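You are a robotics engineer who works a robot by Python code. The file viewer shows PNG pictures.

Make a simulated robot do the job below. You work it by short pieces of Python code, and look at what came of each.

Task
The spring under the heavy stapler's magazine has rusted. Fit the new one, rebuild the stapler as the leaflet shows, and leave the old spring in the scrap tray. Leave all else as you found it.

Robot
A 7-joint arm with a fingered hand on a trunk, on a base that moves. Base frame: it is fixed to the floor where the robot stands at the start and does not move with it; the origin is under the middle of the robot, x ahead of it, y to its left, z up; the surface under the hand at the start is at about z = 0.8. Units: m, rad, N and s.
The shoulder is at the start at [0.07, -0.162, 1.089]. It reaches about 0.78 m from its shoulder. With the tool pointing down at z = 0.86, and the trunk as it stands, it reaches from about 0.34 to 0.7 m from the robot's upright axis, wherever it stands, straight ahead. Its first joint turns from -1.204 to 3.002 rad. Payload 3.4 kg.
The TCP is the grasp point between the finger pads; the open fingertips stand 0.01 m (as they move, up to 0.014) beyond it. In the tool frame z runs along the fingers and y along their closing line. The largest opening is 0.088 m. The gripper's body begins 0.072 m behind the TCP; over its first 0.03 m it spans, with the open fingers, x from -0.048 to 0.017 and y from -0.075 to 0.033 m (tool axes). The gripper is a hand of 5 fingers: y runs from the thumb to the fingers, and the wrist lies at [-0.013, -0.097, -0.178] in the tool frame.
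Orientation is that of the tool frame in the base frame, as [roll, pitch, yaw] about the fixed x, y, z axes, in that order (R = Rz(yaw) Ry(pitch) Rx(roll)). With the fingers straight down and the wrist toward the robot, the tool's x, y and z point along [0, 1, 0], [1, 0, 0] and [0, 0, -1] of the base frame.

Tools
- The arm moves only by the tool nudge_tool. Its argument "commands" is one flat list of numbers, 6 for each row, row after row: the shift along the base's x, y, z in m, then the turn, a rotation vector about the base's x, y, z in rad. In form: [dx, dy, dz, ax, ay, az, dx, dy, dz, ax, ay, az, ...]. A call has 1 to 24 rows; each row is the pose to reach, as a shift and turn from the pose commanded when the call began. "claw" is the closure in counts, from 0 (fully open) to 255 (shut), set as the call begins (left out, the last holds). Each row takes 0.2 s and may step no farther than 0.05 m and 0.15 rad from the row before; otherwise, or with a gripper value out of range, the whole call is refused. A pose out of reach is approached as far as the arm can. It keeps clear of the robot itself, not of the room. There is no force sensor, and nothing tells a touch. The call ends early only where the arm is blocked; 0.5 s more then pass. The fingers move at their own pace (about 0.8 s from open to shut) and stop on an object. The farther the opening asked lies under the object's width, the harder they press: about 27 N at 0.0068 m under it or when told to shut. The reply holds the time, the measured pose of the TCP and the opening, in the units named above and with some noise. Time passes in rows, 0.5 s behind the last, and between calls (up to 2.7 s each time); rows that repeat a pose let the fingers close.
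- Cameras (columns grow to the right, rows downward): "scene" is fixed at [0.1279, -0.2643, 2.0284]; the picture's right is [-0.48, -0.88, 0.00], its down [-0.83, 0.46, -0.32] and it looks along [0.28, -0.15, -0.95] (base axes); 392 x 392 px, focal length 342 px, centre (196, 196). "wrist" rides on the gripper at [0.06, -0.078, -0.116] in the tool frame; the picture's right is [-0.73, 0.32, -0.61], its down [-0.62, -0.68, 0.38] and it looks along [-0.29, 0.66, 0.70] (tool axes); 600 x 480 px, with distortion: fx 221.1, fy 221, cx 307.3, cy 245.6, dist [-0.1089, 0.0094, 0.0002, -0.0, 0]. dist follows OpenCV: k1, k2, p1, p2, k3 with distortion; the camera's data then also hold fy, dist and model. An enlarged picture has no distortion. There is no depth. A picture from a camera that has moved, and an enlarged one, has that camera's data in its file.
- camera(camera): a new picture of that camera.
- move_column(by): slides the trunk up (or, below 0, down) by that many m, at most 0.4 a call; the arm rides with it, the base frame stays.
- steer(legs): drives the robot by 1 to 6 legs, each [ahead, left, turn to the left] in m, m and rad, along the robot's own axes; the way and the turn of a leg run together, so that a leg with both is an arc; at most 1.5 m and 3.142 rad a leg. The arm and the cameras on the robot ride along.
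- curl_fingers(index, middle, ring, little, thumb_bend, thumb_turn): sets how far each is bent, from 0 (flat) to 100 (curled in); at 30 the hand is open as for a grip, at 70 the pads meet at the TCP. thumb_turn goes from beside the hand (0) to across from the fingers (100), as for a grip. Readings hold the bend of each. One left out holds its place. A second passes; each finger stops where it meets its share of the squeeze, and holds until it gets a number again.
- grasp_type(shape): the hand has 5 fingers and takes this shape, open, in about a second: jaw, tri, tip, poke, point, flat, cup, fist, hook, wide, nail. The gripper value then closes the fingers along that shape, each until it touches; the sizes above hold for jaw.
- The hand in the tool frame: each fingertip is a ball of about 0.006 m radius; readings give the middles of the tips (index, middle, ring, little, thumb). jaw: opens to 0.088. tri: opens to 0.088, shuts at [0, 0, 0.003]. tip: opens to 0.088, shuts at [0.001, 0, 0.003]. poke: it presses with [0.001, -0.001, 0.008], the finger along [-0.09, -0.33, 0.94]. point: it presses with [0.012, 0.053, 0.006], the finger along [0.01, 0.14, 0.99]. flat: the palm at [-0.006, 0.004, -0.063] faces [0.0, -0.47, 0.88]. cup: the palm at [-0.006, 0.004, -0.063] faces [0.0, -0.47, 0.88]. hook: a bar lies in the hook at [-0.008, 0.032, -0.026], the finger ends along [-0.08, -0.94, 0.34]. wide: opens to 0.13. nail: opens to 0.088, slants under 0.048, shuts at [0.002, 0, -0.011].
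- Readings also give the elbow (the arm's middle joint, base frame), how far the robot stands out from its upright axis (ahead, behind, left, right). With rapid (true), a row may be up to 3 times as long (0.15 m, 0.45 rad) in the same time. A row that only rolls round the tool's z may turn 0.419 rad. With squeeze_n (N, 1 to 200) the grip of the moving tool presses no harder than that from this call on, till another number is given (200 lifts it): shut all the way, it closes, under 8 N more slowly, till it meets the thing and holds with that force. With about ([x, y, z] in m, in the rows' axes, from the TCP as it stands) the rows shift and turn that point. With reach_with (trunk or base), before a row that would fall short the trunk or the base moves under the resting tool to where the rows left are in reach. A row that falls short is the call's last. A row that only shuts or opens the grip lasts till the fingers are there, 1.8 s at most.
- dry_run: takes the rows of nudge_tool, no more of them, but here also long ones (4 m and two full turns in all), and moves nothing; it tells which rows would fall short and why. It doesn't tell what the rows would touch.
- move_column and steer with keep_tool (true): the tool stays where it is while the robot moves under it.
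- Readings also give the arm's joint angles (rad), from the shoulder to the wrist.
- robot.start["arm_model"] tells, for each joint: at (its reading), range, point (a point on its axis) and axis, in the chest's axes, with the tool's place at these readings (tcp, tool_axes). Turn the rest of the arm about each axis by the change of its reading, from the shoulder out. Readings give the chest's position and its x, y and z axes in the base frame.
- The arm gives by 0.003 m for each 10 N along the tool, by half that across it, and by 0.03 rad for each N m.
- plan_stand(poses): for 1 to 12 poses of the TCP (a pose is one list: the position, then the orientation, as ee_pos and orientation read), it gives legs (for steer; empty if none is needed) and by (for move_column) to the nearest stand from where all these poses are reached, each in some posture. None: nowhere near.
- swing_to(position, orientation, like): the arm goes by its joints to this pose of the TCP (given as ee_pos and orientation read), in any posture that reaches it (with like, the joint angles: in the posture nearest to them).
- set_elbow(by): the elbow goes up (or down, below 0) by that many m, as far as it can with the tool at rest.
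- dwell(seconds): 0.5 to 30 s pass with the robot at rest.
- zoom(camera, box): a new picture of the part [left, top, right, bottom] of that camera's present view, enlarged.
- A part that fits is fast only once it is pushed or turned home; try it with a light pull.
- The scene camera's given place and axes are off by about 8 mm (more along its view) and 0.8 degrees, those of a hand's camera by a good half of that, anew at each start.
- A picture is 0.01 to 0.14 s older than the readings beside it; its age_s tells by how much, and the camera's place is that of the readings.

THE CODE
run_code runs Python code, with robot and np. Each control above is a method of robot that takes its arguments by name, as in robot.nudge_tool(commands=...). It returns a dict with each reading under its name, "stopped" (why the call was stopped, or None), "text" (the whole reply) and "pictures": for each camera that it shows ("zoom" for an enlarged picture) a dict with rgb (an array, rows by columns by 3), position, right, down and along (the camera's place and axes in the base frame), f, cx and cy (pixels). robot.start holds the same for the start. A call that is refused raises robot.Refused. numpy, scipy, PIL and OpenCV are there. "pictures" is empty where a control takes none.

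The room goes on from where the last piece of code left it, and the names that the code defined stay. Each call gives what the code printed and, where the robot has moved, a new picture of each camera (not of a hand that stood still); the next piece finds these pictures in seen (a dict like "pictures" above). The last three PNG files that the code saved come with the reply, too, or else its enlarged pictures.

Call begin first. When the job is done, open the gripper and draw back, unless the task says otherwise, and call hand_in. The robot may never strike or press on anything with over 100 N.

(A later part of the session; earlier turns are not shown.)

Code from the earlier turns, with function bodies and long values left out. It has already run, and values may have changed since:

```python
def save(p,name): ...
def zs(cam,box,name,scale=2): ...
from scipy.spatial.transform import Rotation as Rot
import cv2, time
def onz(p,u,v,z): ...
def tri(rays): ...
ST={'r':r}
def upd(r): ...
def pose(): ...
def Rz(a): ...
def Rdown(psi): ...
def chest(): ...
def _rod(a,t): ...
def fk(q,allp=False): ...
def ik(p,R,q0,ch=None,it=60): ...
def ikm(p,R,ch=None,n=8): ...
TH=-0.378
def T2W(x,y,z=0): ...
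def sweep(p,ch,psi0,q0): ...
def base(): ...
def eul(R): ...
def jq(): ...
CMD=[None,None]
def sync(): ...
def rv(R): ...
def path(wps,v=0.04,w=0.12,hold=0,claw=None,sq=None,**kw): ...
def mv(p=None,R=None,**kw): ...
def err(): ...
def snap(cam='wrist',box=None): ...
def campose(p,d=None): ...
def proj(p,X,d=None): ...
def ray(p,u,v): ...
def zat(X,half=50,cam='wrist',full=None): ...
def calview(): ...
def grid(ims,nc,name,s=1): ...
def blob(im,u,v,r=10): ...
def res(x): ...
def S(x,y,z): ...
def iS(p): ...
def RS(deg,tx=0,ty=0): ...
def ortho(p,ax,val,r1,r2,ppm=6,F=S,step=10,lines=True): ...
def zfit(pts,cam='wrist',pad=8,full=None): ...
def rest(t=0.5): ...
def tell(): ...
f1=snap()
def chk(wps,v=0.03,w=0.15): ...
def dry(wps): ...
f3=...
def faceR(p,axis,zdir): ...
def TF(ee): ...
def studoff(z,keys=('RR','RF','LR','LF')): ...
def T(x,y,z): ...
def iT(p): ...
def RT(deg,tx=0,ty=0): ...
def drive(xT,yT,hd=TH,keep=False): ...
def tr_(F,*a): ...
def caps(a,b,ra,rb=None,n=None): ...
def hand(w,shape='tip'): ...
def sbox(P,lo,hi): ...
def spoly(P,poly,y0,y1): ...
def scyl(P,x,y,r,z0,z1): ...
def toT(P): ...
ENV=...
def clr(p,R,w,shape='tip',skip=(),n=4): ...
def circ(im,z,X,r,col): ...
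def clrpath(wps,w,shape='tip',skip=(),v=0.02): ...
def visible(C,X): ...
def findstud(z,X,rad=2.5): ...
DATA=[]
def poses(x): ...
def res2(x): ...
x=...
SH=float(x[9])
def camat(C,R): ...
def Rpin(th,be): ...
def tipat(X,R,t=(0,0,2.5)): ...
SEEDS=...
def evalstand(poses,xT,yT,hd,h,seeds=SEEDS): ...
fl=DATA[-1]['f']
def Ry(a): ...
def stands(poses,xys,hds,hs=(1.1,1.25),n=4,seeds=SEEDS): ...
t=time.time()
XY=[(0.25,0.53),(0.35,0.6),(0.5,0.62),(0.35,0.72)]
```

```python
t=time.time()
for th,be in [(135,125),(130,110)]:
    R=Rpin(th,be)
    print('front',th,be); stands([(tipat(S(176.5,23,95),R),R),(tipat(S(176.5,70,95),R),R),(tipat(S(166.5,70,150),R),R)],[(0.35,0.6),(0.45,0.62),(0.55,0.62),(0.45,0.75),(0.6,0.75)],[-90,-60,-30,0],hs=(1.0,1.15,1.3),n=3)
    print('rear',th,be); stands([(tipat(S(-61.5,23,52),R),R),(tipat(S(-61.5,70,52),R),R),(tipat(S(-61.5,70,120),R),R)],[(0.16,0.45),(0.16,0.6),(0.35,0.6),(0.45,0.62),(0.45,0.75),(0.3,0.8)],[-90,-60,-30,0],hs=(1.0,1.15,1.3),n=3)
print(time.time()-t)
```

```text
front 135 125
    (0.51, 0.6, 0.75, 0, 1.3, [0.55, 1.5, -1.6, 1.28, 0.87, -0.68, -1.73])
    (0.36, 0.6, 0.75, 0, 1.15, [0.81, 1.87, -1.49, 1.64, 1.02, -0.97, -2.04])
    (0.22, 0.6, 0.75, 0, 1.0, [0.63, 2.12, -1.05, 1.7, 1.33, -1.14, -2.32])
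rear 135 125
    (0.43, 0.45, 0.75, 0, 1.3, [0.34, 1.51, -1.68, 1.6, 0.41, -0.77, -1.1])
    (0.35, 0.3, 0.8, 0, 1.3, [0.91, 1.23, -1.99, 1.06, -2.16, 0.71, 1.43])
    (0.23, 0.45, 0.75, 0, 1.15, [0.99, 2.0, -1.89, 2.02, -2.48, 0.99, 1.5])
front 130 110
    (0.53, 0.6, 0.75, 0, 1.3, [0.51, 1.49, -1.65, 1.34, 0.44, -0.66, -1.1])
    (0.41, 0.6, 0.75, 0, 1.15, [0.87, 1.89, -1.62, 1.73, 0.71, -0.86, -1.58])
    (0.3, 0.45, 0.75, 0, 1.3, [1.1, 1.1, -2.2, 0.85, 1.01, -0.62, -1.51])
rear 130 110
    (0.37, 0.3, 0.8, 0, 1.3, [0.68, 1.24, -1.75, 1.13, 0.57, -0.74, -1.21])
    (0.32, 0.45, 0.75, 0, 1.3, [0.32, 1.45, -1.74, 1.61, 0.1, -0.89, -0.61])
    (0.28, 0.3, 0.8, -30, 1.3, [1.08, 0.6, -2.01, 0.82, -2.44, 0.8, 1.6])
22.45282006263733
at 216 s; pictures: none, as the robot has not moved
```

```python
t=time.time()
FX=lambda ys:[(0.165,y) for y in ys]
R0_=RS(0,5);R1_=RS(0,18)
print('front clip');stands([(tipat(S(176.5,-22,108),R0_),R0_),(tipat(S(176.5,-22,160),R0_),R0_)],FX([0.1,0.25,0.4]),[-40,-20,0],hs=(1.1,1.2,1.3),n=3,seeds=SEEDS[:3])
print('rear clip');stands([(tipat(S(-61.5,-22,65),R1_),R1_),(tipat(S(-61.5,-40,120),R1_),R1_)],FX([0.1,0.25,0.4]),[-40,-20,0],hs=(1.1,1.2,1.3),n=3,seeds=SEEDS[:3])
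for ph,th in [(90,5),(90,18),(-90,-18)]:
    R=RT(ph,0,th); print('slot',ph,th,clr(tipat(T(829,-530,33),R),R,30));stands([(tipat(T(829,-530,33),R),R),(tipat(T(829,-530,90),R),R)],FX([-0.7,-0.55,-0.4,-0.25,-0.1]),[-50,-25,0,25,50],hs=(1.0,1.15),n=3,seeds=SEEDS[:4])
print(time.time()-t)
```

```text
front clip
    (0.47, 0.165, 0.25, 0, 1.3, [1.11, 0.65, -1.52, 1.13, 0.72, -0.8, 1.23])
    (0.43, 0.165, 0.25, 0, 1.2, [1.46, 0.75, -1.79, 1.36, -2.21, 0.9, -1.84])
    (0.43, 0.165, 0.1, 0, 1.3, [1.3, 0.33, -1.92, 1.12, -2.38, 0.89, -1.48])
rear clip
    (0.67, 0.165, 0.4, -20, 1.3, [0.78, 0.89, -1.44, 1.7, 0.41, -0.61, 1.39])
    (0.66, 0.165, 0.4, -40, 1.3, [0.91, 0.46, -1.52, 1.45, 0.63, -0.62, 1.05])
    (0.53, 0.165, 0.4, -40, 1.2, [1.13, 0.55, -1.55, 1.72, 0.76, -0.81, 1.14])
slot 90 5 [(1.5, 'index', 'blocks'), (3.0, 'thumb', 'blocks'), (17.2, 'little', 'leaflet'), (27.3, 'ring', 'leaflet')]
    (0.24, 0.165, -0.55, 50, 1.15, [1.11, 1.27, -1.49, 0.84, -0.72, 1.11, 1.72])
    (0.2, 0.165, -0.7, 50, 1.15, [1.22, 0.93, -1.46, 0.68, -0.91, 1.06, 1.95])
    (0.09, 0.165, -0.7, 50, 1.0, [1.63, 1.05, -1.64, 0.89, -0.97, 1.23, 2.21])
slot 90 18 [(1.5, 'index', 'blocks'), (3.0, 'thumb', 'blocks'), (4.9, 'little', 'leaflet'), (10.4, 'palm', 'leaflet')]
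slot -90 -18 [(1.5, 'index', 'blocks'), (3.0, 'thumb', 'blocks'), (20.5, 'ring', 'blocks'), (23.1, 'little', 'blocks')]
    (0.34, 0.165, -0.1, 50, 1.15, [1.03, 1.71, -2.04, 0.92, -1.74, 0.69, -0.98])
    (0.31, 0.165, -0.1, 50, 1.0, [1.0, 1.98, -1.45, 1.11, -1.91, 1.11, -1.23])
    (0.24, 0.165, -0.1, 25, 1.15, [1.35, 1.24, -1.92, 0.93, -2.09, 1.0, -0.97])
5.022818326950073
at 216 s; pictures: none, as the robot has not moved
```

```python
sc=snap('scene'); a=snap('scene',[30,230,160,360]); b=snap('scene',[270,190,392,312]); grid([a['rgb'],b['rgb']],2,'a.png',1.6)
print(iT(onz(sc,103,274,0)),iT(onz(sc,306,246,0)))
t=time.time()
for ph,th in [(90,5),(90,18),(-90,-18)]:
    R=RT(ph,0,th); print('slot',ph,th);stands([(tipat(T(829,-530,33),R),R),(tipat(T(829,-530,90),R),R)],[(0.2,y) for y in([-0.75,-0.6,-0.45] if ph>0 else [-0.3,-0.15,0])],[0,25,50,75],hs=(1.1,1.25),n=3,seeds=SEEDS)
print(time.time()-t)
```

```text
[ 482.2194  312.0268 -800.    ] [ 493.0403 -894.5033 -800.    ]
slot 90 5
    (0.51, 0.2, -0.75, 75, 1.1, [0.38, 1.65, -0.87, 1.21, -0.63, 0.81, 2.05])
    (0.46, 0.2, -0.6, 75, 1.1, [0.31, 1.91, -1.41, 1.25, 0.21, 0.89, 1.3])
    (0.4, 0.2, -0.75, 50, 1.1, [1.58, 0.96, -1.98, 1.01, -0.73, 0.85, 2.16])
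slot 90 18
    (0.15, 0.2, -0.75, 75, 1.1, [1.47, 1.48, -1.95, 0.86, 2.66, -1.14, -1.14])
    (0.13, 0.2, -0.6, 75, 1.1, [0.45, 1.75, -1.42, 0.92, 0.01, 1.23, 1.56])
    (0.11, 0.2, -0.6, 50, 1.1, [1.68, 1.17, -2.28, 0.89, -0.35, 1.19, 1.84])
slot -90 -18
    (0.43, 0.2, -0.3, 75, 1.25, [0.4, 1.62, -2.14, 1.3, -1.9, 0.4, 0.12])
    (0.42, 0.2, -0.15, 50, 1.25, [0.69, 1.52, -2.01, 1.05, -1.95, 0.56, -0.41])
    (0.41, 0.2, -0.15, 50, 1.1, [1.0, 1.96, -1.73, 1.43, -2.07, 0.99, -0.75])
4.392549514770508
at 216 s; pictures: a.png
```

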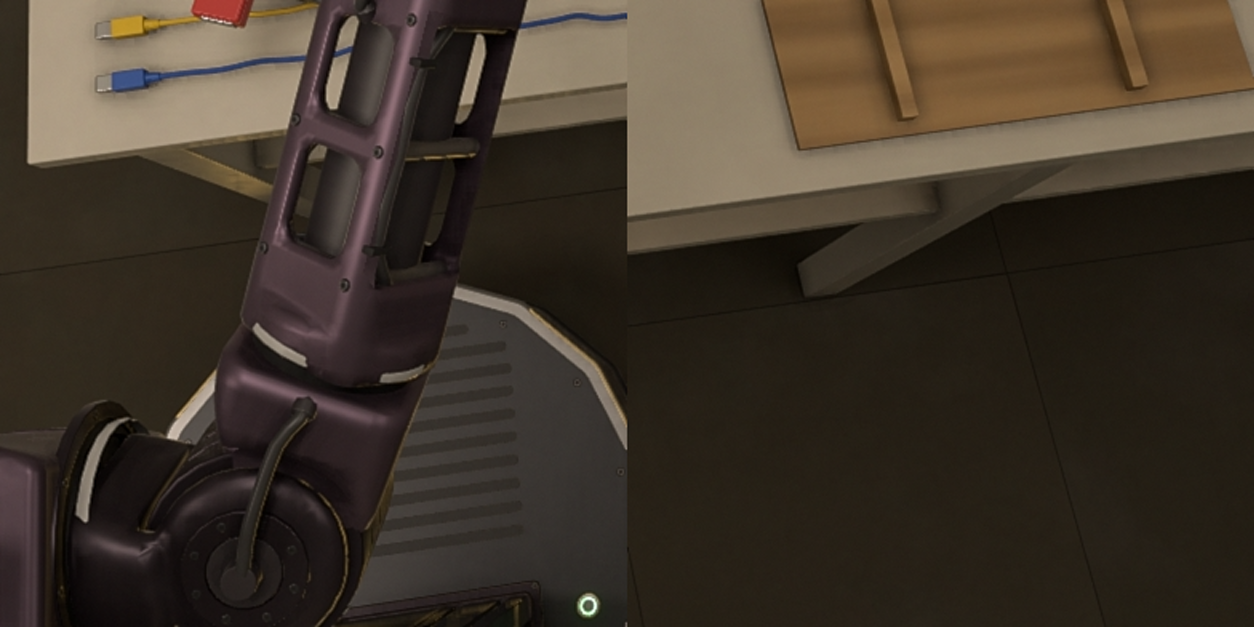

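```python
def W(w): return int(round(255*(1-w/88.)))
def column(h):
    d=h-ST['r']['chest position'][2]
    if abs(d)>0.01: upd(robot.move_column(by=float(d),keep_tool=True)); sync()
def fine(p,R=None,tol=0.45,n=6,rt=0.006,**kw):
    p=np.array(p,float);R=CMD[1] if R is None else R
    if not mv(p,R,**kw): return False
    for i in range(n):
        m,Rm=pose(); e=p-m; er=rv(R@Rm.T)
        if np.linalg.norm(e)*1000<tol and np.linalg.norm(er)<rt: break
        if np.linalg.norm(CMD[0]+e*0.8-p)>0.005: print('fine: far off',e); break
        mv(CMD[0]+e*0.8,Rot.from_rotvec(er*0.7).as_matrix()@CMD[1])
    return True
def safe(wps,w,shape='tip',skip=(),minc=3,**kw):
    c=chk(wps); k=clrpath(wps,w,shape,skip)
    if c[0]<0.02 or c[1]<0.9 or k[0]<minc: raise Exception('unsafe %s %s'%(c,k))
    return path(wps,**kw)
def swing(p,R,like):
    q,e,m=ik(p,R,like); assert e<2e-3,(q,e)
    upd(robot.swing_to(position=[float(a) for a in p],orientation=eul(R),like=q.tolist())); CMD[0],CMD[1]=np.array(p,float),R
def line(im,z,A,B,col):
    uv=proj(z,np.linspace(A,B,5)); cv2.polylines(im,[(uv*16).astype(np.int32)],False,col,1,cv2.LINE_AA,4)
def wbox(im,z,F,lo,hi,col=(255,0,0)):
    for a in range(3):
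        b,c=(a+1)%3,(a+2)%3
        for i in (lo,hi):
            for j in (lo,hi):
                P=np.zeros(3);P[b]=i[b];P[c]=j[c];Q=P.copy();P[a]=lo[a];Q[a]=hi[a]; line(im,z,F(*P),F(*Q),col)
def bright(im,g=0.7): return (255*(im/255.)**g).astype(np.uint8)
def tipsS():
    F=TF(pose()); return np.array([iS(F(*(np.array(t)*1000))) for t in ST['r']['fingertips']]).round(1)
TB=[250,235,370,331]
def big(z,s=2):
    q=dict(z); q['rgb']=cv2.resize(bright(z['rgb']),None,fx=s,fy=s,interpolation=cv2.INTER_CUBIC); q['f']=z['f']*s; q['cx']=(z['cx']+.5)*s-.5; q['cy']=(z['cy']+.5)*s-.5
    if 'fy' in q: q['fy']=z['fy']*s
    return q
safe([(S(60,-40,230),RS(10,0))],30,claw=W(32))
drive(0.165,0.22); column(1.26)
R=RS(0,10)
safe([(tipat(S(176.5,-30,170),R),R)],32); fine(tipat(S(176.5,-22.3,130),R),R); tell(); print(tipsS())
z=big(snap('wrist',TB),1.6); wbox(z['rgb'],z,S,(166.5,-26.8,101),(186.5,-16.8,113)); grid([z['rgb']],1,'a.png')
```

```text
base [ 0.2347  0.144  -0.376 ] T [0.165  0.2205]
S [175.1 -23.  133.4] err [-0.4  1.2  3. ] [ 0.23 -0.15 -0.13] grip 0.0321 q [ 1.55   0.654 -2.122  1.356  0.888 -0.674  1.637]
[[196.1 -22.8 130.7]
 [171.  -37.7 170.4]
 [168.8 -52.2 174.3]
 [167.8 -62.3 178.9]
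 [153.7 -22.5 131. ]]
at 227 s; pictures: scene, wrist, a.png
```

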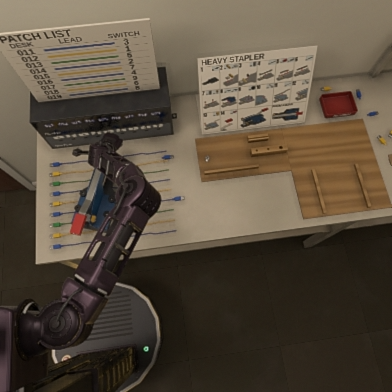

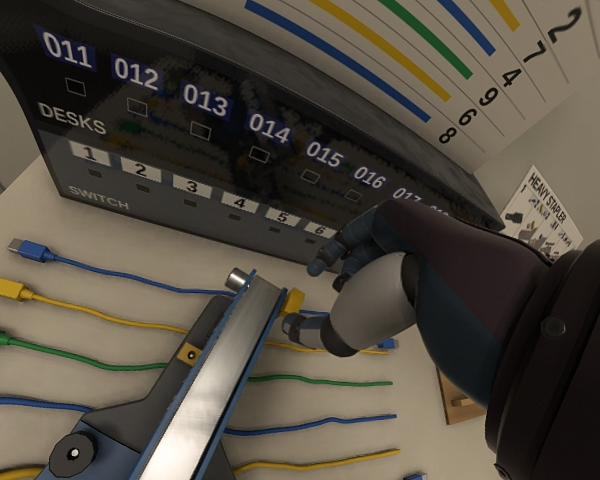

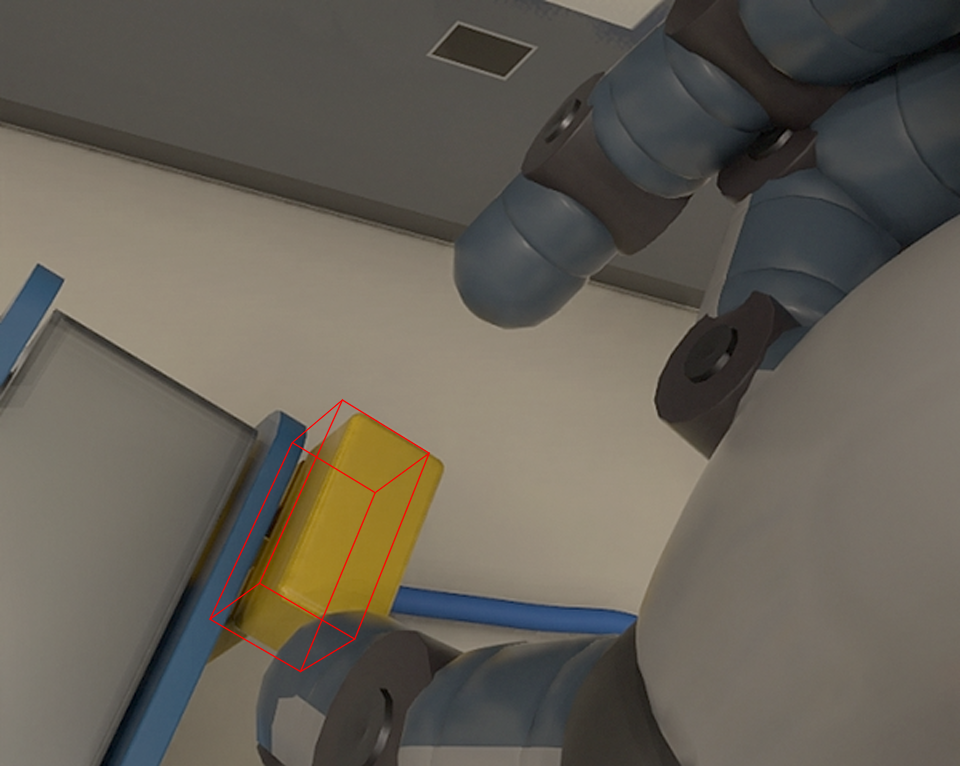

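```python
R=RS(0,10); p0=tipat(S(176.5,-30,150),R); mv(p0,R)
def dS(x,y,z): return Rz(SH)@np.array([x,y,z])/1000.
def eS(): return (Rz(-SH)@err()[0]*1000).round(1)
print('plain, 1 row')
for d in [(5,0,0),(0,0,0),(0,5,0),(0,0,0),(0,0,5),(0,0,0),(0,0,-5),(0,0,0)]:
    mv(p0+dS(*d)); a=eS(); rest(1.5); print(d,a,eS(),jq())
print('slow 0.5mm rows')
for d in [(5,0,0),(0,0,0),(0,5,0),(0,0,0),(0,0,5),(0,0,0),(0,0,-5),(0,0,0)]:
    mv(p0+dS(*d),v=0.0005); a=eS(); rest(1.5); print(d,a,eS(),jq())
```

```text
plain, 1 row
(5, 0, 0) [-1.   1.1  3.2] [-1.1  0.7  3.3] [ 1.6    0.677 -2.115  1.367  0.976 -0.691  1.55 ]
(0, 0, 0) [0.8 2.7 1.8] [0.8 3.  1.8] [ 1.599  0.686 -2.114  1.389  0.956 -0.7    1.569]
(0, 5, 0) [0.5 3.4 1.6] [0.6 2.9 1.6] [ 1.597  0.674 -2.11   1.382  0.958 -0.705  1.571]
(0, 0, 0) [0.  1.1 0.8] [0.3 1.3 1. ] [ 1.623  0.682 -2.147  1.398  0.965 -0.689  1.585]
(0, 0, 5) [-0.7  1.4  1.7] [-0.7  1.5  1.4] [ 1.634  0.686 -2.145  1.405  0.976 -0.698  1.574]
(0, 0, 0) [1.1 1.4 1.4] [1.3 1.5 1.4] [ 1.621  0.681 -2.143  1.395  0.967 -0.691  1.58 ]
(0, 0, -5) [1.1 1.5 0.8] [1.  1.4 0.8] [ 1.606  0.675 -2.14   1.382  0.956 -0.684  1.587]
(0, 0, 0) [ 0.9  1.9 -0.6] [ 0.9  2.1 -0.6] [ 1.616  0.681 -2.138  1.389  0.965 -0.691  1.576]
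slow 0.5mm rows
(5, 0, 0) [-0.3  0.   0.4] [-0.2 -0.   0.5] [ 1.614  0.675 -2.136  1.368  0.986 -0.682  1.553]
(0, 0, 0) [1.  1.5 1.5] [1.  1.5 1.4] [ 1.616  0.682 -2.133  1.393  0.967 -0.695  1.573]
(0, 5, 0) [-0.3  1.1  1.1] [-0.2  1.   1.2] [ 1.611  0.672 -2.128  1.391  0.962 -0.702  1.583]
(0, 0, 0) [-1.3  1.5  1. ] [-1.2  1.5  0.9] [ 1.613  0.686 -2.128  1.395  0.963 -0.696  1.571]
(0, 0, 5) [1.4 1.9 1.8] [1.4 1.8 1.7] [ 1.623  0.688 -2.124  1.4    0.974 -0.705  1.562]
(0, 0, 0) [-0.2  0.6  0.9] [ 0.  -0.1  1.2] [ 1.604  0.679 -2.138  1.381  0.958 -0.684  1.581]
(0, 0, -5) [ 0.2  1.4 -0.6] [ 0.2  1.4 -0.5] [ 1.592  0.672 -2.135  1.372  0.948 -0.679  1.588]
(0, 0, 0) [0.5 2.1 0.1] [ 0.4  2.1 -0.1] [ 1.6    0.677 -2.133  1.381  0.955 -0.686  1.581]
at 275 s; pictures: scene, wrist
```

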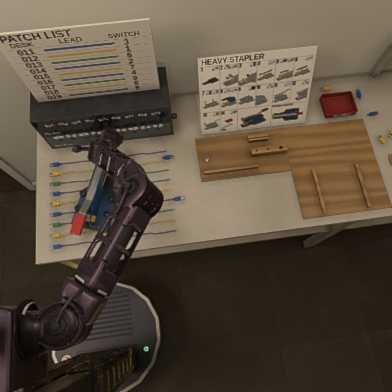

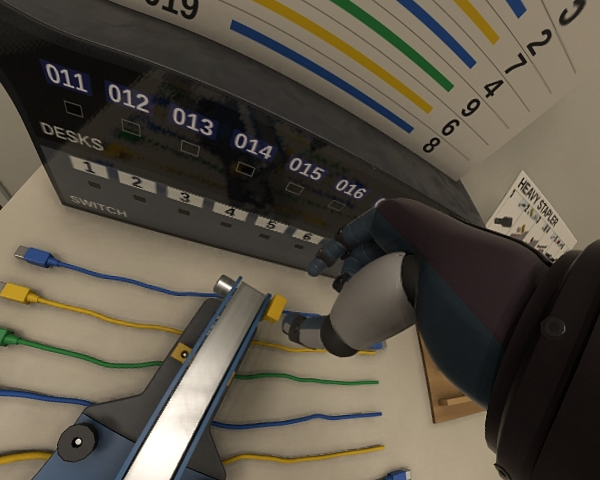

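```python
from scipy.ndimage import map_coordinates
def boxedges(F,lo,hi,z=None):
    L=[];C=None
    if z is not None:
        o=F(0,0,0);E=np.array([F(1,0,0)-o,F(0,1,0)-o,F(0,0,1)-o]); C=np.linalg.solve(E.T,campose(z)[0]-o)
    for a in range(3):
        b,c=(a+1)%3,(a+2)%3
        for si,i in ((-1,lo),(1,hi)):
            for sj,j in ((-1,lo),(1,hi)):
                if C is not None and not (si*(C[b]-i[b])>0 or sj*(C[c]-j[c])>0): continue
                P=np.zeros(3);P[b]=i[b];P[c]=j[c];Q=P.copy();P[a]=lo[a];Q[a]=hi[a]; L.append((F(*P),F(*Q)))
    return L
def ring(F,c,r,ax=2,n=24,a0=0,a1=360):
    t=np.radians(np.linspace(a0,a1,n+1)); P=np.tile(np.array(c,float),(n+1,1)); P[:,(ax+1)%3]+=r*np.cos(t);P[:,(ax+2)%3]+=r*np.sin(t)
    return [(F(*P[i]),F(*P[i+1])) for i in range(n)]
def seg(F,*P): return [(F(*P[i]),F(*P[i+1])) for i in range(len(P)-1)]
def edgefit(z,L,rad=3,plane=None,sig=1.2):
    """world shift (m) of the model lines that best fits; in the plane normal to the ray, or spanned by 'plane'"""
    P=[];Tn=[]
    for A,B in L:
        n=max(1,int(np.linalg.norm(B-A)/0.0007)); t=(np.arange(n)+.5)/n; P.append(A+(B-A)*t[:,None]); Tn.append(np.tile((B-A)/np.linalg.norm(B-A),(n,1)))
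    P=np.vstack(P);Tn=np.vstack(Tn); uv=proj(z,P); t=proj(z,P+Tn*1e-4)-uv; t/=np.linalg.norm(t,axis=1)[:,None]; nn=np.c_[-t[:,1],t[:,0]]
    g=cv2.GaussianBlur(np.sqrt(z['rgb'].astype(np.float32)),(0,0),sig); gx=cv2.Sobel(g,cv2.CV_32F,1,0);gy=cv2.Sobel(g,cv2.CV_32F,0,1)
    if plane is None:
        d=P.mean(0)-campose(z)[0];d/=np.linalg.norm(d);a=np.cross(d,[0.3,0.1,1]);a/=np.linalg.norm(a);b=np.cross(d,a)
    else: a,b=plane
    Ja=(proj(z,P+a*1e-3)-uv);Jb=(proj(z,P+b*1e-3)-uv)
    def sc(s,t):
        q=(uv+Ja*s+Jb*t).astype(np.float32); X=cv2.remap(gx,q[:,:1],q[:,1:],cv2.INTER_LINEAR)[:,0];Y=cv2.remap(gy,q[:,:1],q[:,1:],cv2.INTER_LINEAR)[:,0]
        return np.sqrt(np.linalg.norm(X*nn[:,:1]+Y*nn[:,1:],axis=1)).mean()
    G=np.arange(-rad,rad+.01,0.2); v,s,t=max((sc(s,t),s,t) for s in G for t in G); G=np.arange(-.2,.21,0.05); v,s,t=max((sc(s+i,t+j),s+i,t+j) for i in G for j in G)
    return (a*s+b*t)/1000
def draw(z,L,col=(255,0,0),sh=0):
    for A,B in L: line(z['rgb'],z,A+sh,B+sh,col)
def vS(d): return (Rz(-SH)@d*1000).round(1)
def vT(d): return (Rz(-TH)@d*1000).round(1)
R=RS(0,10); mv(tipat(S(176.5,-24,128),R),R,v=0.004); tell()
z=snap('wrist',TB); L=boxedges(S,(166.5,-26.8,101),(186.5,-16.8,113),z)+seg(S,(120,-15,107),(184,-15,107))+seg(S,(120,-12,107),(184,-12,107))+seg(S,(120,15,107),(184,15,107))+seg(S,(120,12,107),(184,12,107))
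d=edgefit(z,L); print(vS(d)); zb=big(z,1.6); draw(zb,L,sh=d); grid([zb['rgb']],1,'a.png')
```

```text
S [177.2 -23.6 131.7] err [0.7 0.8 1.2] [ 0.03  0.2  -0.04] grip 0.0321 q [ 1.541  0.648 -2.119  1.33   0.916 -0.663  1.607]
[-1.2 -0.4 -0.4]
at 276 s; pictures: scene, wrist, a.png
```

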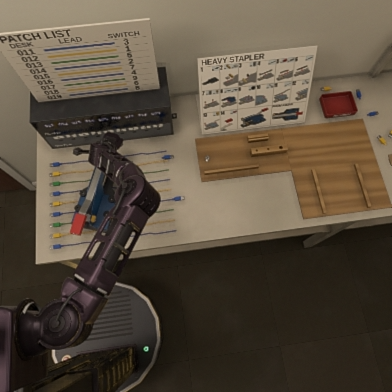

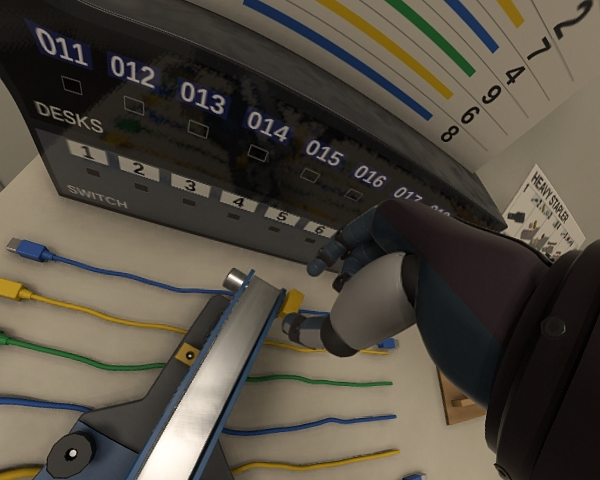

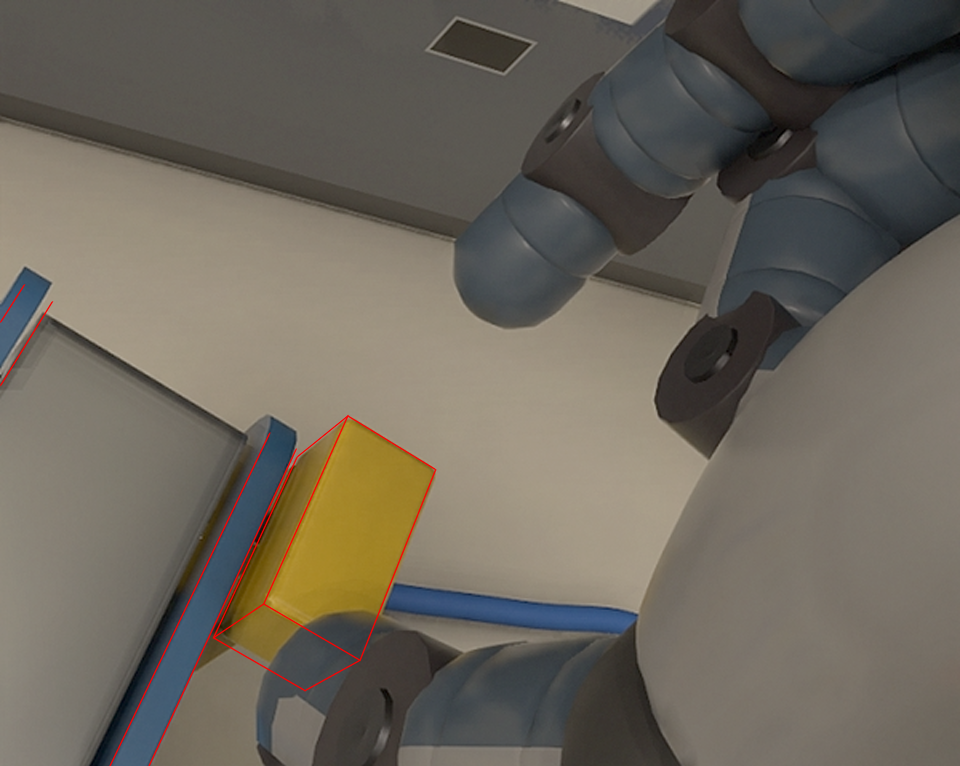

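```python
def look(L=None,fit=True,name='a.png',box=TB,s=1.6,rad=3,plane=None,extra=None):
    z=snap('wrist',box); d=np.zeros(3); zb=big(z,s)
    if L is not None:
        L=L(z) if callable(L) else L
        if fit: d=edgefit(z,L,rad,plane)
        draw(zb,L,sh=d)
    if extra: extra(zb)
    if name: grid([zb['rgb']],1,name)
    ST['z']=z;ST['zb']=zb; return d
def mid(k=(0,4)):
    t=np.array(ST['r']['fingertips'])[list(k)].mean(0); p,R=pose(); return p+R@t
CLF=lambda z:boxedges(S,(166.5,-27.1,101),(186.5,-17.1,113),z)
fine(tipat(S(175.8,-22.8,107.5),R),R,v=0.003,tol=0.8,n=3); tell(); d=look(CLF); print(vS(d),'mid rel. model',iS(mid()-d),tipsS())
```

```text
S [176.1 -23.2 109.2] err [0.2 1.7 1.7] [ 0.11  0.03 -0.04] grip 0.0306 q [ 1.48   0.63  -2.105  1.29   0.857 -0.635  1.639]
[ 0.8 -1.5  0.9] mid rel. model [174.101  -21.136  105.2853] [[197.1 -22.9 106.4]
 [172.3 -37.9 146.2]
 [170.2 -52.5 150.1]
 [169.2 -62.6 154.7]
 [152.8 -22.4 106. ]]
at 280 s; pictures: scene, wrist, a.png
```

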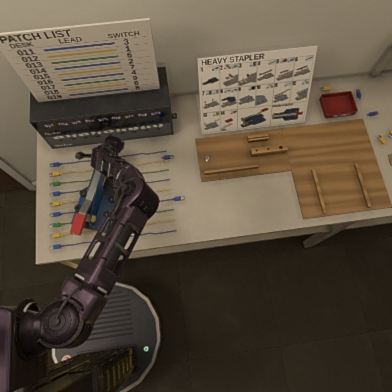

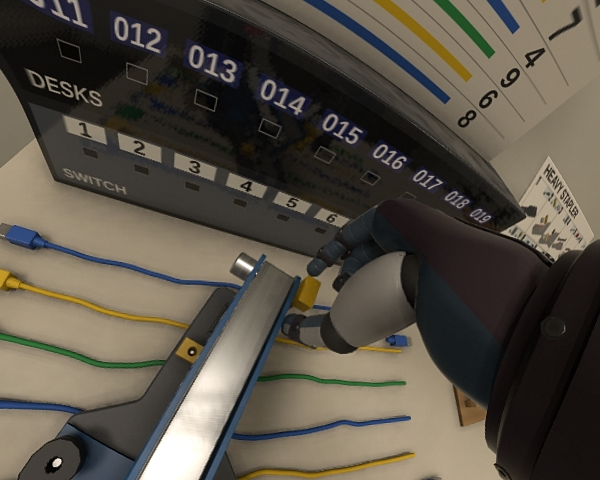

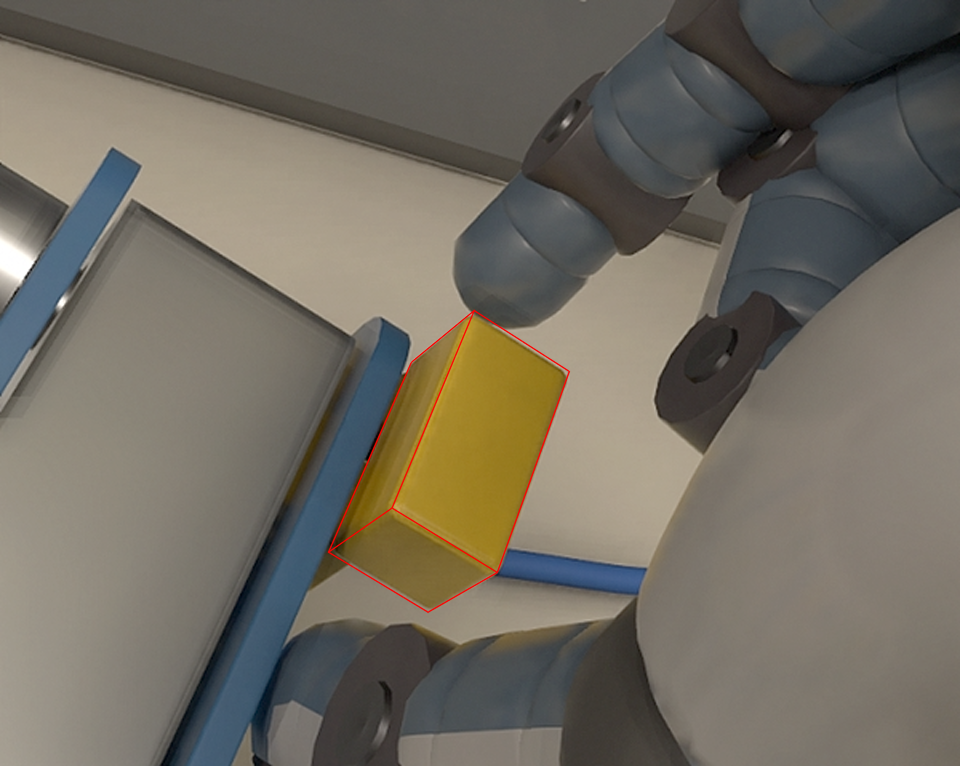

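```python
def servo(L,target,pt=None,tol=0.6,n=7,rad=3,plane=None,g=0.75,box=TB,wt=None,mx=5):
    """bring pt() (default: middle of the pinch) to target (model coords, world)"""
    for i in range(n):
        d=look(L,name=None,rad=rad,plane=plane,box=box); e=np.array(target)+d-(mid() if pt is None else pt())
        ee=np.linalg.norm((Rz(-SH)@e)*(1 if wt is None else np.array(wt)))*1000
        print('  servo',i,'fit',vS(d),'e',vS(e))
        if ee<tol or i==n-1 or np.linalg.norm(e)*1000>mx: break
        mv(CMD[0]+e*g,v=0.0007)
    grid([ST['zb']['rgb']],1,'a.png'); return e
def grip(claw,sq=None,hold=0):
    mv(claw=claw,sq=sq,hold=hold); print('grip',ST['r']['grip_width'],ST['r']['bend'],[ST['r']['fingertips'][i] for i in (0,1,4)])
servo(CLF,S(176.5,-22.6,107.2),tol=0.8)
grip(255,sq=18); d=look(CLF,name='b.png'); print(vS(d),iS(mid()-d)); tell()
```

```text
servo 0 fit [ 0.8 -1.5  0.9] e [ 2.4 -1.5  1.9]
  servo 1 fit [-0.7 -1.  -0.1] e [-1.6  0.6  0.6]
  servo 2 fit [-1.  -1.  -0.3] e [ 0.  -0.7 -0.5]
  servo 3 fit [-0.3 -0.4 -0.1] e [-0.8  1.1 -0.2]
  servo 4 fit [-1.5 -0.8 -0.6] e [ 0.4 -1.  -0. ]
  servo 5 fit [-1.3 -0.6 -0.6] e [ 0.2 -1.  -0.4]
  servo 6 fit [-1.5 -1.3 -0.5] e [-0.3  1.3 -0. ]
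grip 0.0155 [65.0, 96.0, 97.0, 99.0, 61.0, 100.0] [[-0.0008, 0.0115, 0.0029], [-0.0075, -0.0024, -0.0443], [-0.0001, -0.0144, 0.0026]]
[-1.7 -0.6 -0.9] [175.5288 -24.6606 107.2746]
S [175.2 -25.3 109.2] err [-1.   1.5  0.7] [-0.06  0.03 -0.04] grip 0.0155 q [ 1.478  0.637 -2.1    1.293  0.855 -0.637  1.635]
at 286 s; pictures: scene, wrist, a.png, b.png
```

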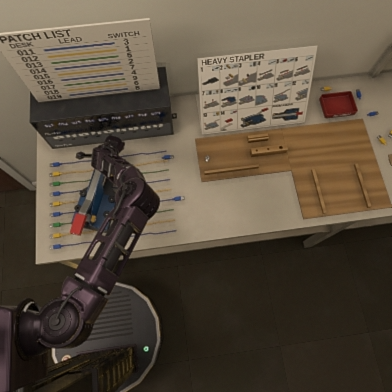

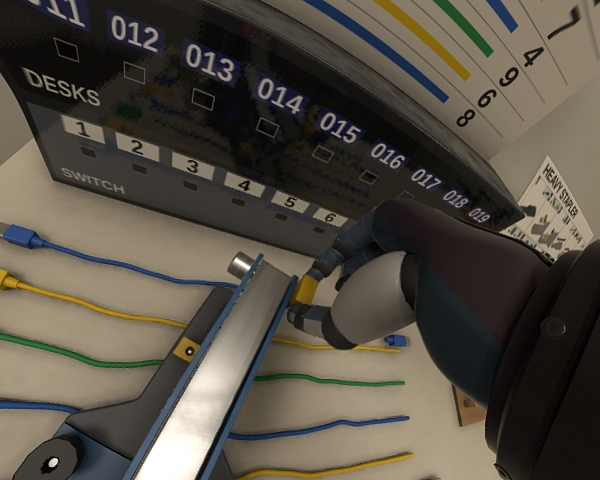

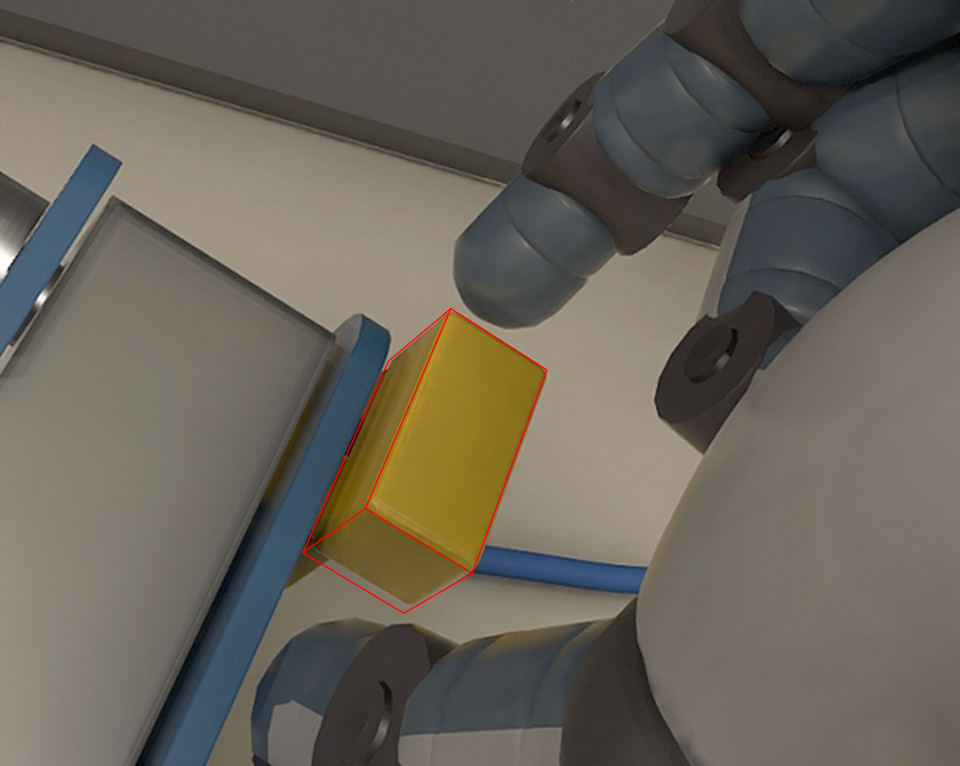

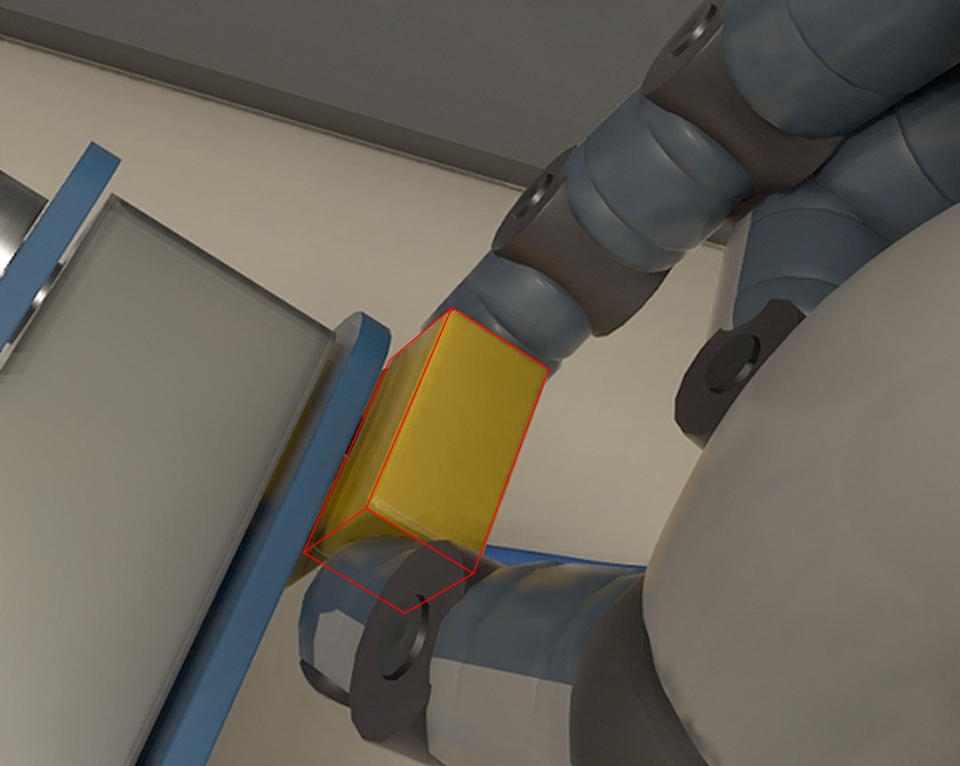

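```python
def inhand(F,d=0):
    "freeze the model frame F (shifted by d) to the hand"
    p,R=pose(); o=F(0,0,0)+d; E=np.array([F(1,0,0),F(0,1,0),F(0,0,1)])-F(0,0,0); return (R.T@(o-p),E@R)
def HF(h,ee=None):
    p,R=ee or pose(); return lambda x,y,z: p+R@(h[0]+np.array([x,y,z])@h[1])
Fc=lambda x,y,z:S(176.5+x,-22.1+y,107+z)
hclip=inhand(Fc,d); ims=[]
for k in range(3):
    mv(CMD[0]+dS(0,0,3 if k<2 else 6),v=0.001); tell()
    look(lambda z:boxedges(HF(hclip),(-10,-5,-6),(10,5,6),z),fit=False,name=None,s=1); ims.append(ST['zb']['rgb'])
grid(ims,3,'a.png')
```

```text
S [177.3 -24.6 113.2] err [1.  2.1 1.7] [-0.06 -0.14  0.11] grip 0.0154 q [ 1.485  0.639 -2.1    1.295  0.864 -0.641  1.628]
S [177.4 -24.3 114.6] err [1.1 2.5 0.1] [ 0.06 -0.14  0.11] grip 0.0154 q [ 1.515  0.634 -2.14   1.304  0.876 -0.628  1.648]
S [176.9 -23.9 120.7] err [0.7 2.9 0.2] [-0.06 -0.03  0.13] grip 0.0154 q [ 1.527  0.641 -2.136  1.319  0.887 -0.641  1.637]
at 289 s; pictures: scene, wrist, a.png
```

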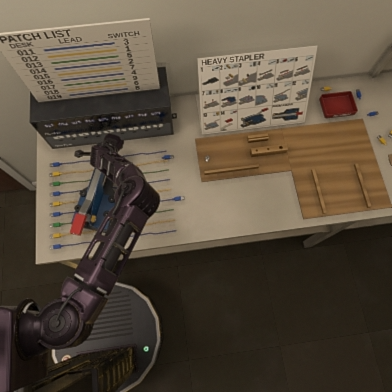

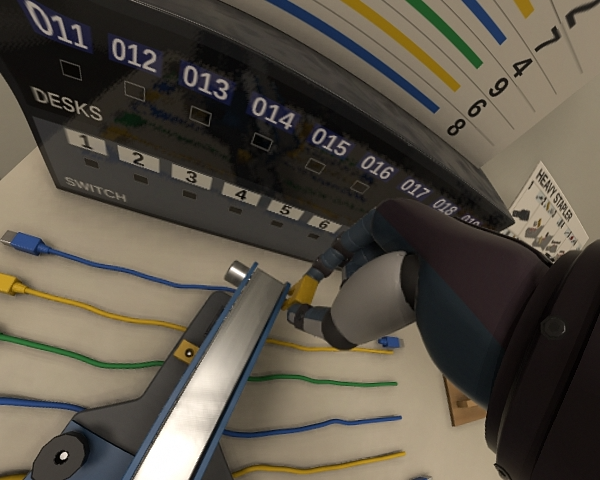

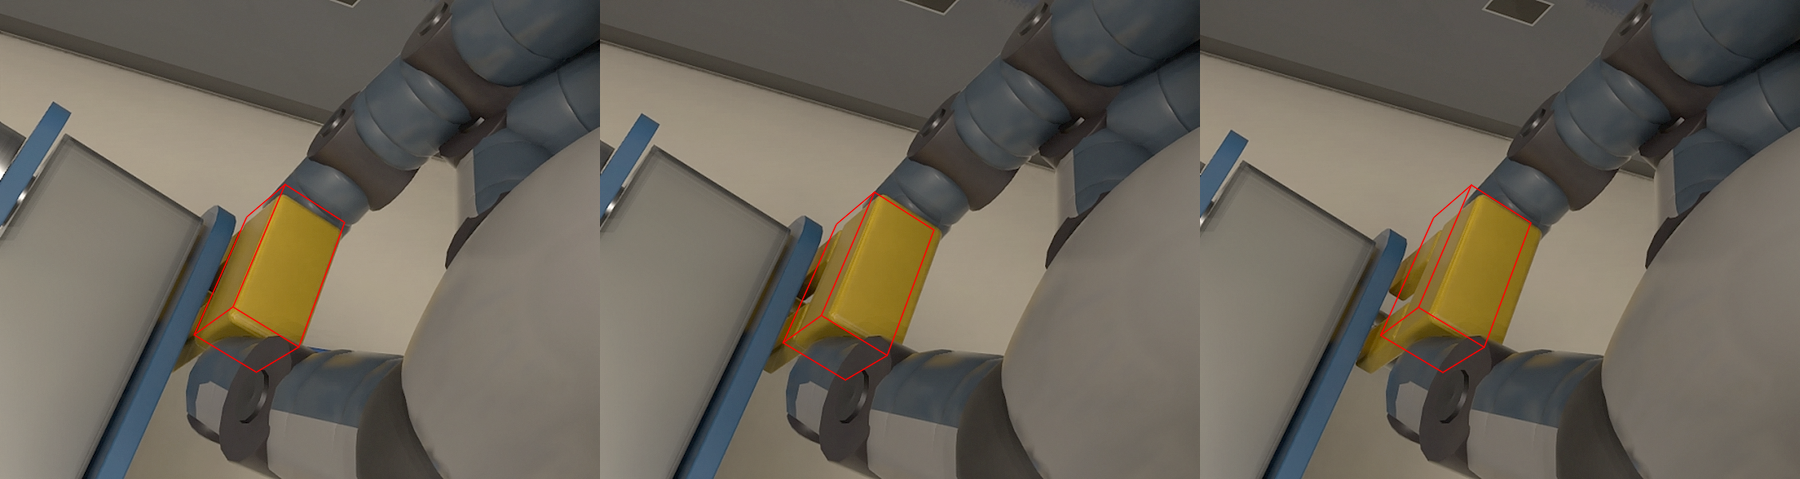

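```python
vs=[d['f'] for d in DATA]
CAMT=np.mean([v['ee'][1].T@(campose(v)[0]-v['ee'][0]) for v in vs],0); CAMR=Rot.from_matrix([v['ee'][1].T@campose(v)[1] for v in vs]).mean().as_matrix(); print(CAMT,np.std([v['ee'][1].T@(campose(v)[0]-v['ee'][0]) for v in vs],0))
def eeof(z):
    o,Rc=campose(z); R=Rc@CAMR.T; return o-R@CAMT,R
mv(CMD[0]+dS(0,-1,12),v=0.002); mv(CMD[0]+dS(0,-25,20),v=0.005); tell()
look(name='a.png',box=[260,255,360,335],s=2)
```

```text
[ 0.0611 -0.0726 -0.1125] [0.001  0.0008 0.0007]
S [176.  -49.8 153.5] err [-0.3  3.   1. ] [-0.06 -0.14  0.05] grip 0.0139 q [ 1.606  0.74  -2.135  1.415  0.934 -0.667  1.56 ]
at 292 s; pictures: scene, wrist, a.png
```

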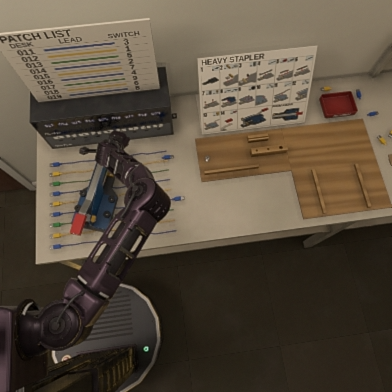

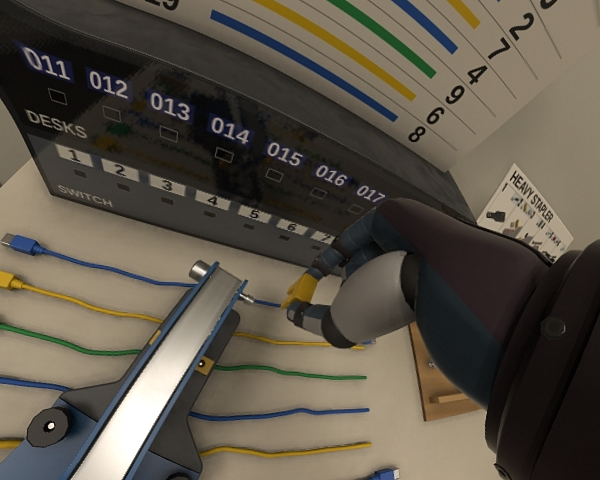

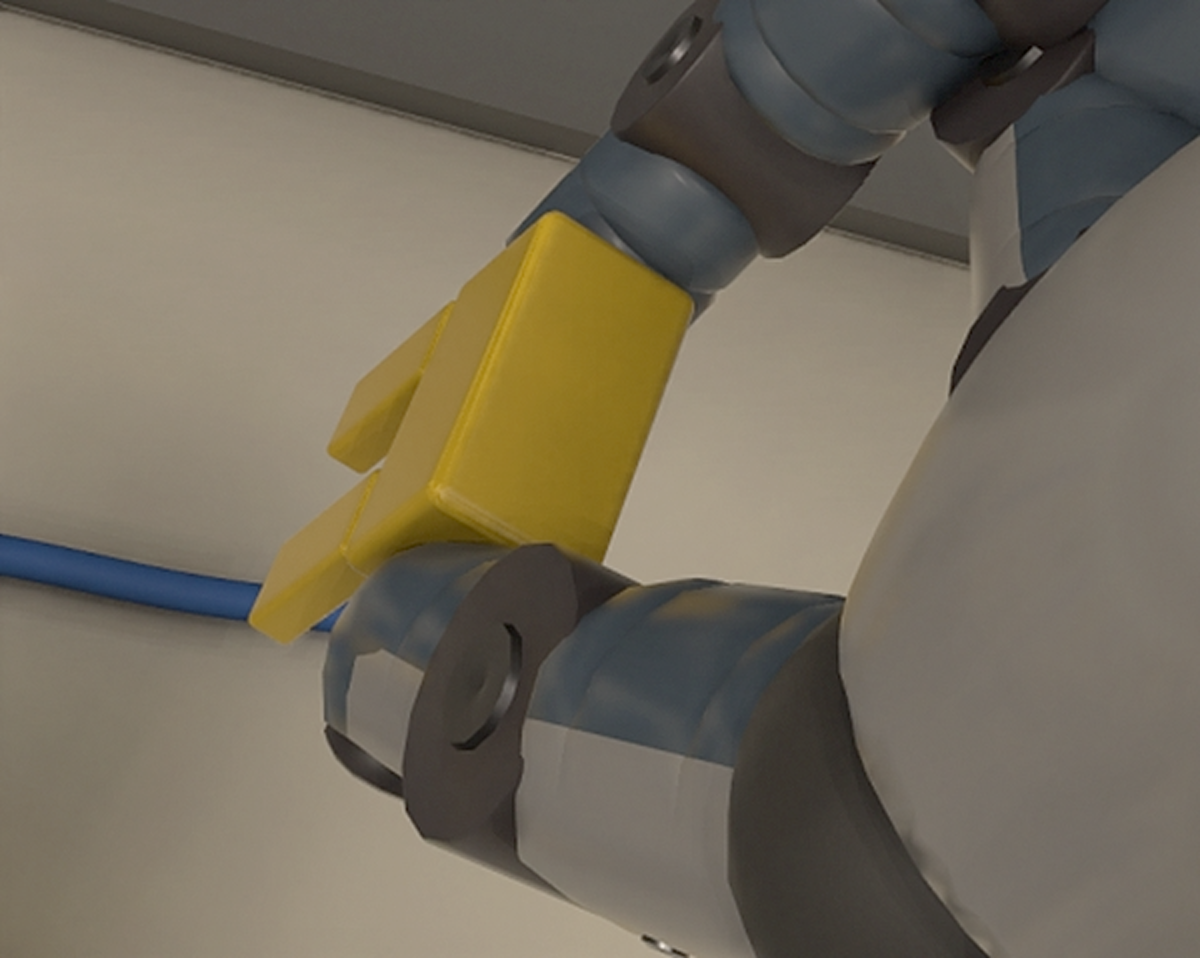

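```python
P=poses(x)
e1=np.array([P[k][0]-campose(d['f'])[0] for k,d in enumerate(DATA)])*1000
e2=np.array([P[k][0]-(d['f']['ee'][0]+d['f']['ee'][1]@CAMT) for k,d in enumerate(DATA)])*1000
print(e1.std(0),e2.std(0),e1[:10].std(0),e2[:10].std(0)); print(np.c_[e1,e2].round(1)[:16])
print(np.array([d['f']['position']-d['z']['position'] for d in DATA]).std(0))
for i in range(3):
    z=snap(); print(vS(eeof(z)[0]-pose()[0])); rest(); z=snap(); print('  after rest',vS(eeof(z)[0]-pose()[0])); mv(CMD[0]+dS(0,-3,3))
```

```text
[0.4807 0.502  0.521 ] [0.7124 0.721  0.7328] [0.3148 0.3949 0.6091] [0.9764 0.9486 0.5889]
[[ 0.2  0.6 -0.5 -0.1  0.2 -0.2]
 [-0.2  0.8  0.3 -0.9  0.3 -0.6]
 [-0.  -0.3  0.6 -0.2  0.  -1.2]
 [ 0.1 -0.1 -1.   1.7 -0.5 -0.7]
 [ 0.3  0.2 -0.2  2.4 -1.1  0.4]
 [ 0.6  0.4  0.5 -0.7  0.5  0.2]
 [ 0.2 -0.3  0.1 -0.2  1.6  0.8]
 [ 0.3  0.6 -0.5  0.3  1.5  0.5]
 [ 1.  -0.4 -1.1  0.1 -1.1 -0.5]
 [ 0.1  0.2  0.5  0.7 -1.1  0. ]
 [ 0.5 -0.1  0.2 -0.5  1.3  0.1]
 [ 0.   0.3  0.4  0.1  1.   1.7]
 [ 1.1  1.1  0.1 -0.3 -0.2  0.1]
 [-0.  -0.3 -0.6  0.9 -0.8 -0.9]
 [-0.1 -0.1  0.1 -0.4  0.5 -0.1]
 [-0.4  0.4 -0.9  0.7 -0.4  0.6]]
[0. 0. 0.]
[ 1.8 -1.8 -0.2]
  after rest [ 1.8 -1.8 -0.3]
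[-0.4  0.8 -1.8]
  after rest [-0.4  0.8 -1.8]
[1.  0.9 0.5]
  after rest [1.  0.9 0.5]
at 295 s; pictures: scene, wrist
```

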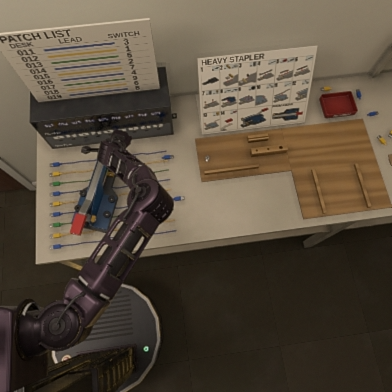

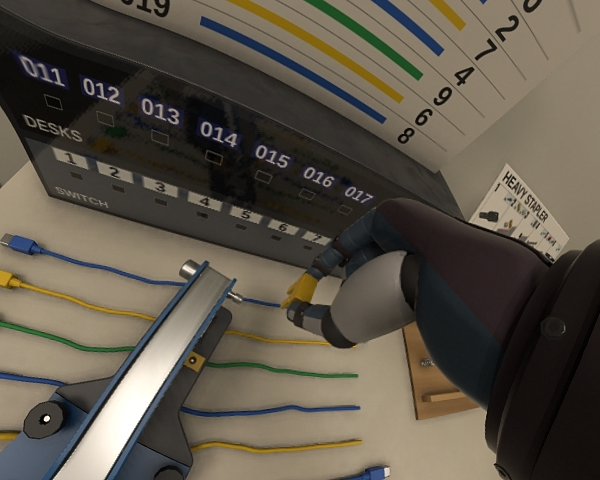

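```python
def mid(k=(0,4)):
    t=np.array(ST['r']['fingertips'])[list(k)].mean(0); p,R=eeof(ST['z']); return p+R@t
def inhand(F,d=0):
    p,R=eeof(ST['z']); o=F(0,0,0)+d; E=np.array([F(1,0,0),F(0,1,0),F(0,0,1)])-F(0,0,0); return (R.T@(o-p),E@R)
def HF(h,z=None):
    p,R=eeof(z or ST['z']); return lambda x,y,z: p+R@(h[0]+np.array([x,y,z])@h[1])
full=snap(); zz=zfit([S(165,-30,95),S(190,30,95),S(150,0,107)],full=full); bx=zz['box']; ref=cv2.cvtColor(zz['rgb'],cv2.COLOR_RGB2GRAY).astype(np.float32)
uv=proj(zz,S(178,-5,100)).astype(int); tpl=ref[uv[1]-90:uv[1]+90,uv[0]-120:uv[0]+120]
def tm(z):
    g=cv2.cvtColor(z['rgb'],cv2.COLOR_RGB2GRAY).astype(np.float32); r=cv2.matchTemplate(g,tpl,cv2.TM_CCOEFF_NORMED); j,i=np.unravel_index(r.argmax(),r.shape)
    return vS(onz(zz,uv[0],uv[1],0.9)-onz(zz,i+120,j+90,0.9))[:2]
p0=CMD[0].copy()
for dy in [.5,1,1.5,2,2.5,3,2.5,2,1.5,1,.5,0]:
    mv(p0+dS(0,dy,0)); print(dy,tm(snap('wrist',bx)),vS(pose()[0]-p0))
for dx in [.5,1,1.5,2,1.5,1,.5,0]:
    mv(p0+dS(dx,0,0)); print('x',dx,tm(snap('wrist',bx)),vS(pose()[0]-p0))
grid([bright(zz['rgb'])],1,'a.png',1.7)
```

```text
0.5 [0. 0.] [1.5 2.9 0.6]
1 [-0.1 -0.1] [1.4 2.8 0.5]
1.5 [-1.   0.9] [0.1 2.3 0.7]
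2 [-1.1  0.8] [0.1 2.2 0.7]
2.5 [-0.9  2.3] [0.4 5.  0.8]
3 [-0.9  2.5] [0.5 5.2 0.8]
2.5 [-0.8  2.4] [0.5 5.2 0.9]
2 [-0.6  1.8] [-0.   3.5  0.4]
1.5 [-0.8  0.6] [0.2 2.  0.3]
1 [0.1 0.9] [0.6 3.9 1.2]
0.5 [ 0.2 -0.4] [0.8 1.4 1.6]
0 [ 0.2 -0.2] [0.7 1.7 1.4]
x 0.5 [ 0.3 -1. ] [1.  0.9 1.4]
x 1 [ 0.5 -1. ] [1.  0.6 1.2]
x 1.5 [ 1.2 -0.7] [1.6 1.9 0.7]
x 2 [ 1.1 -0.6] [1.5 1.9 0.8]
x 1.5 [ 1.4 -0.4] [1.7 2.1 0.8]
x 1 [ 0.3 -0.5] [ 1.2  2.6 -0.2]
x 0.5 [ 0.5 -0.5] [ 1.3  2.5 -0.1]
x 0 [-0.3 -0.7] [1.3 2.5 0.8]
at 304 s; pictures: scene, wrist, a.png
```

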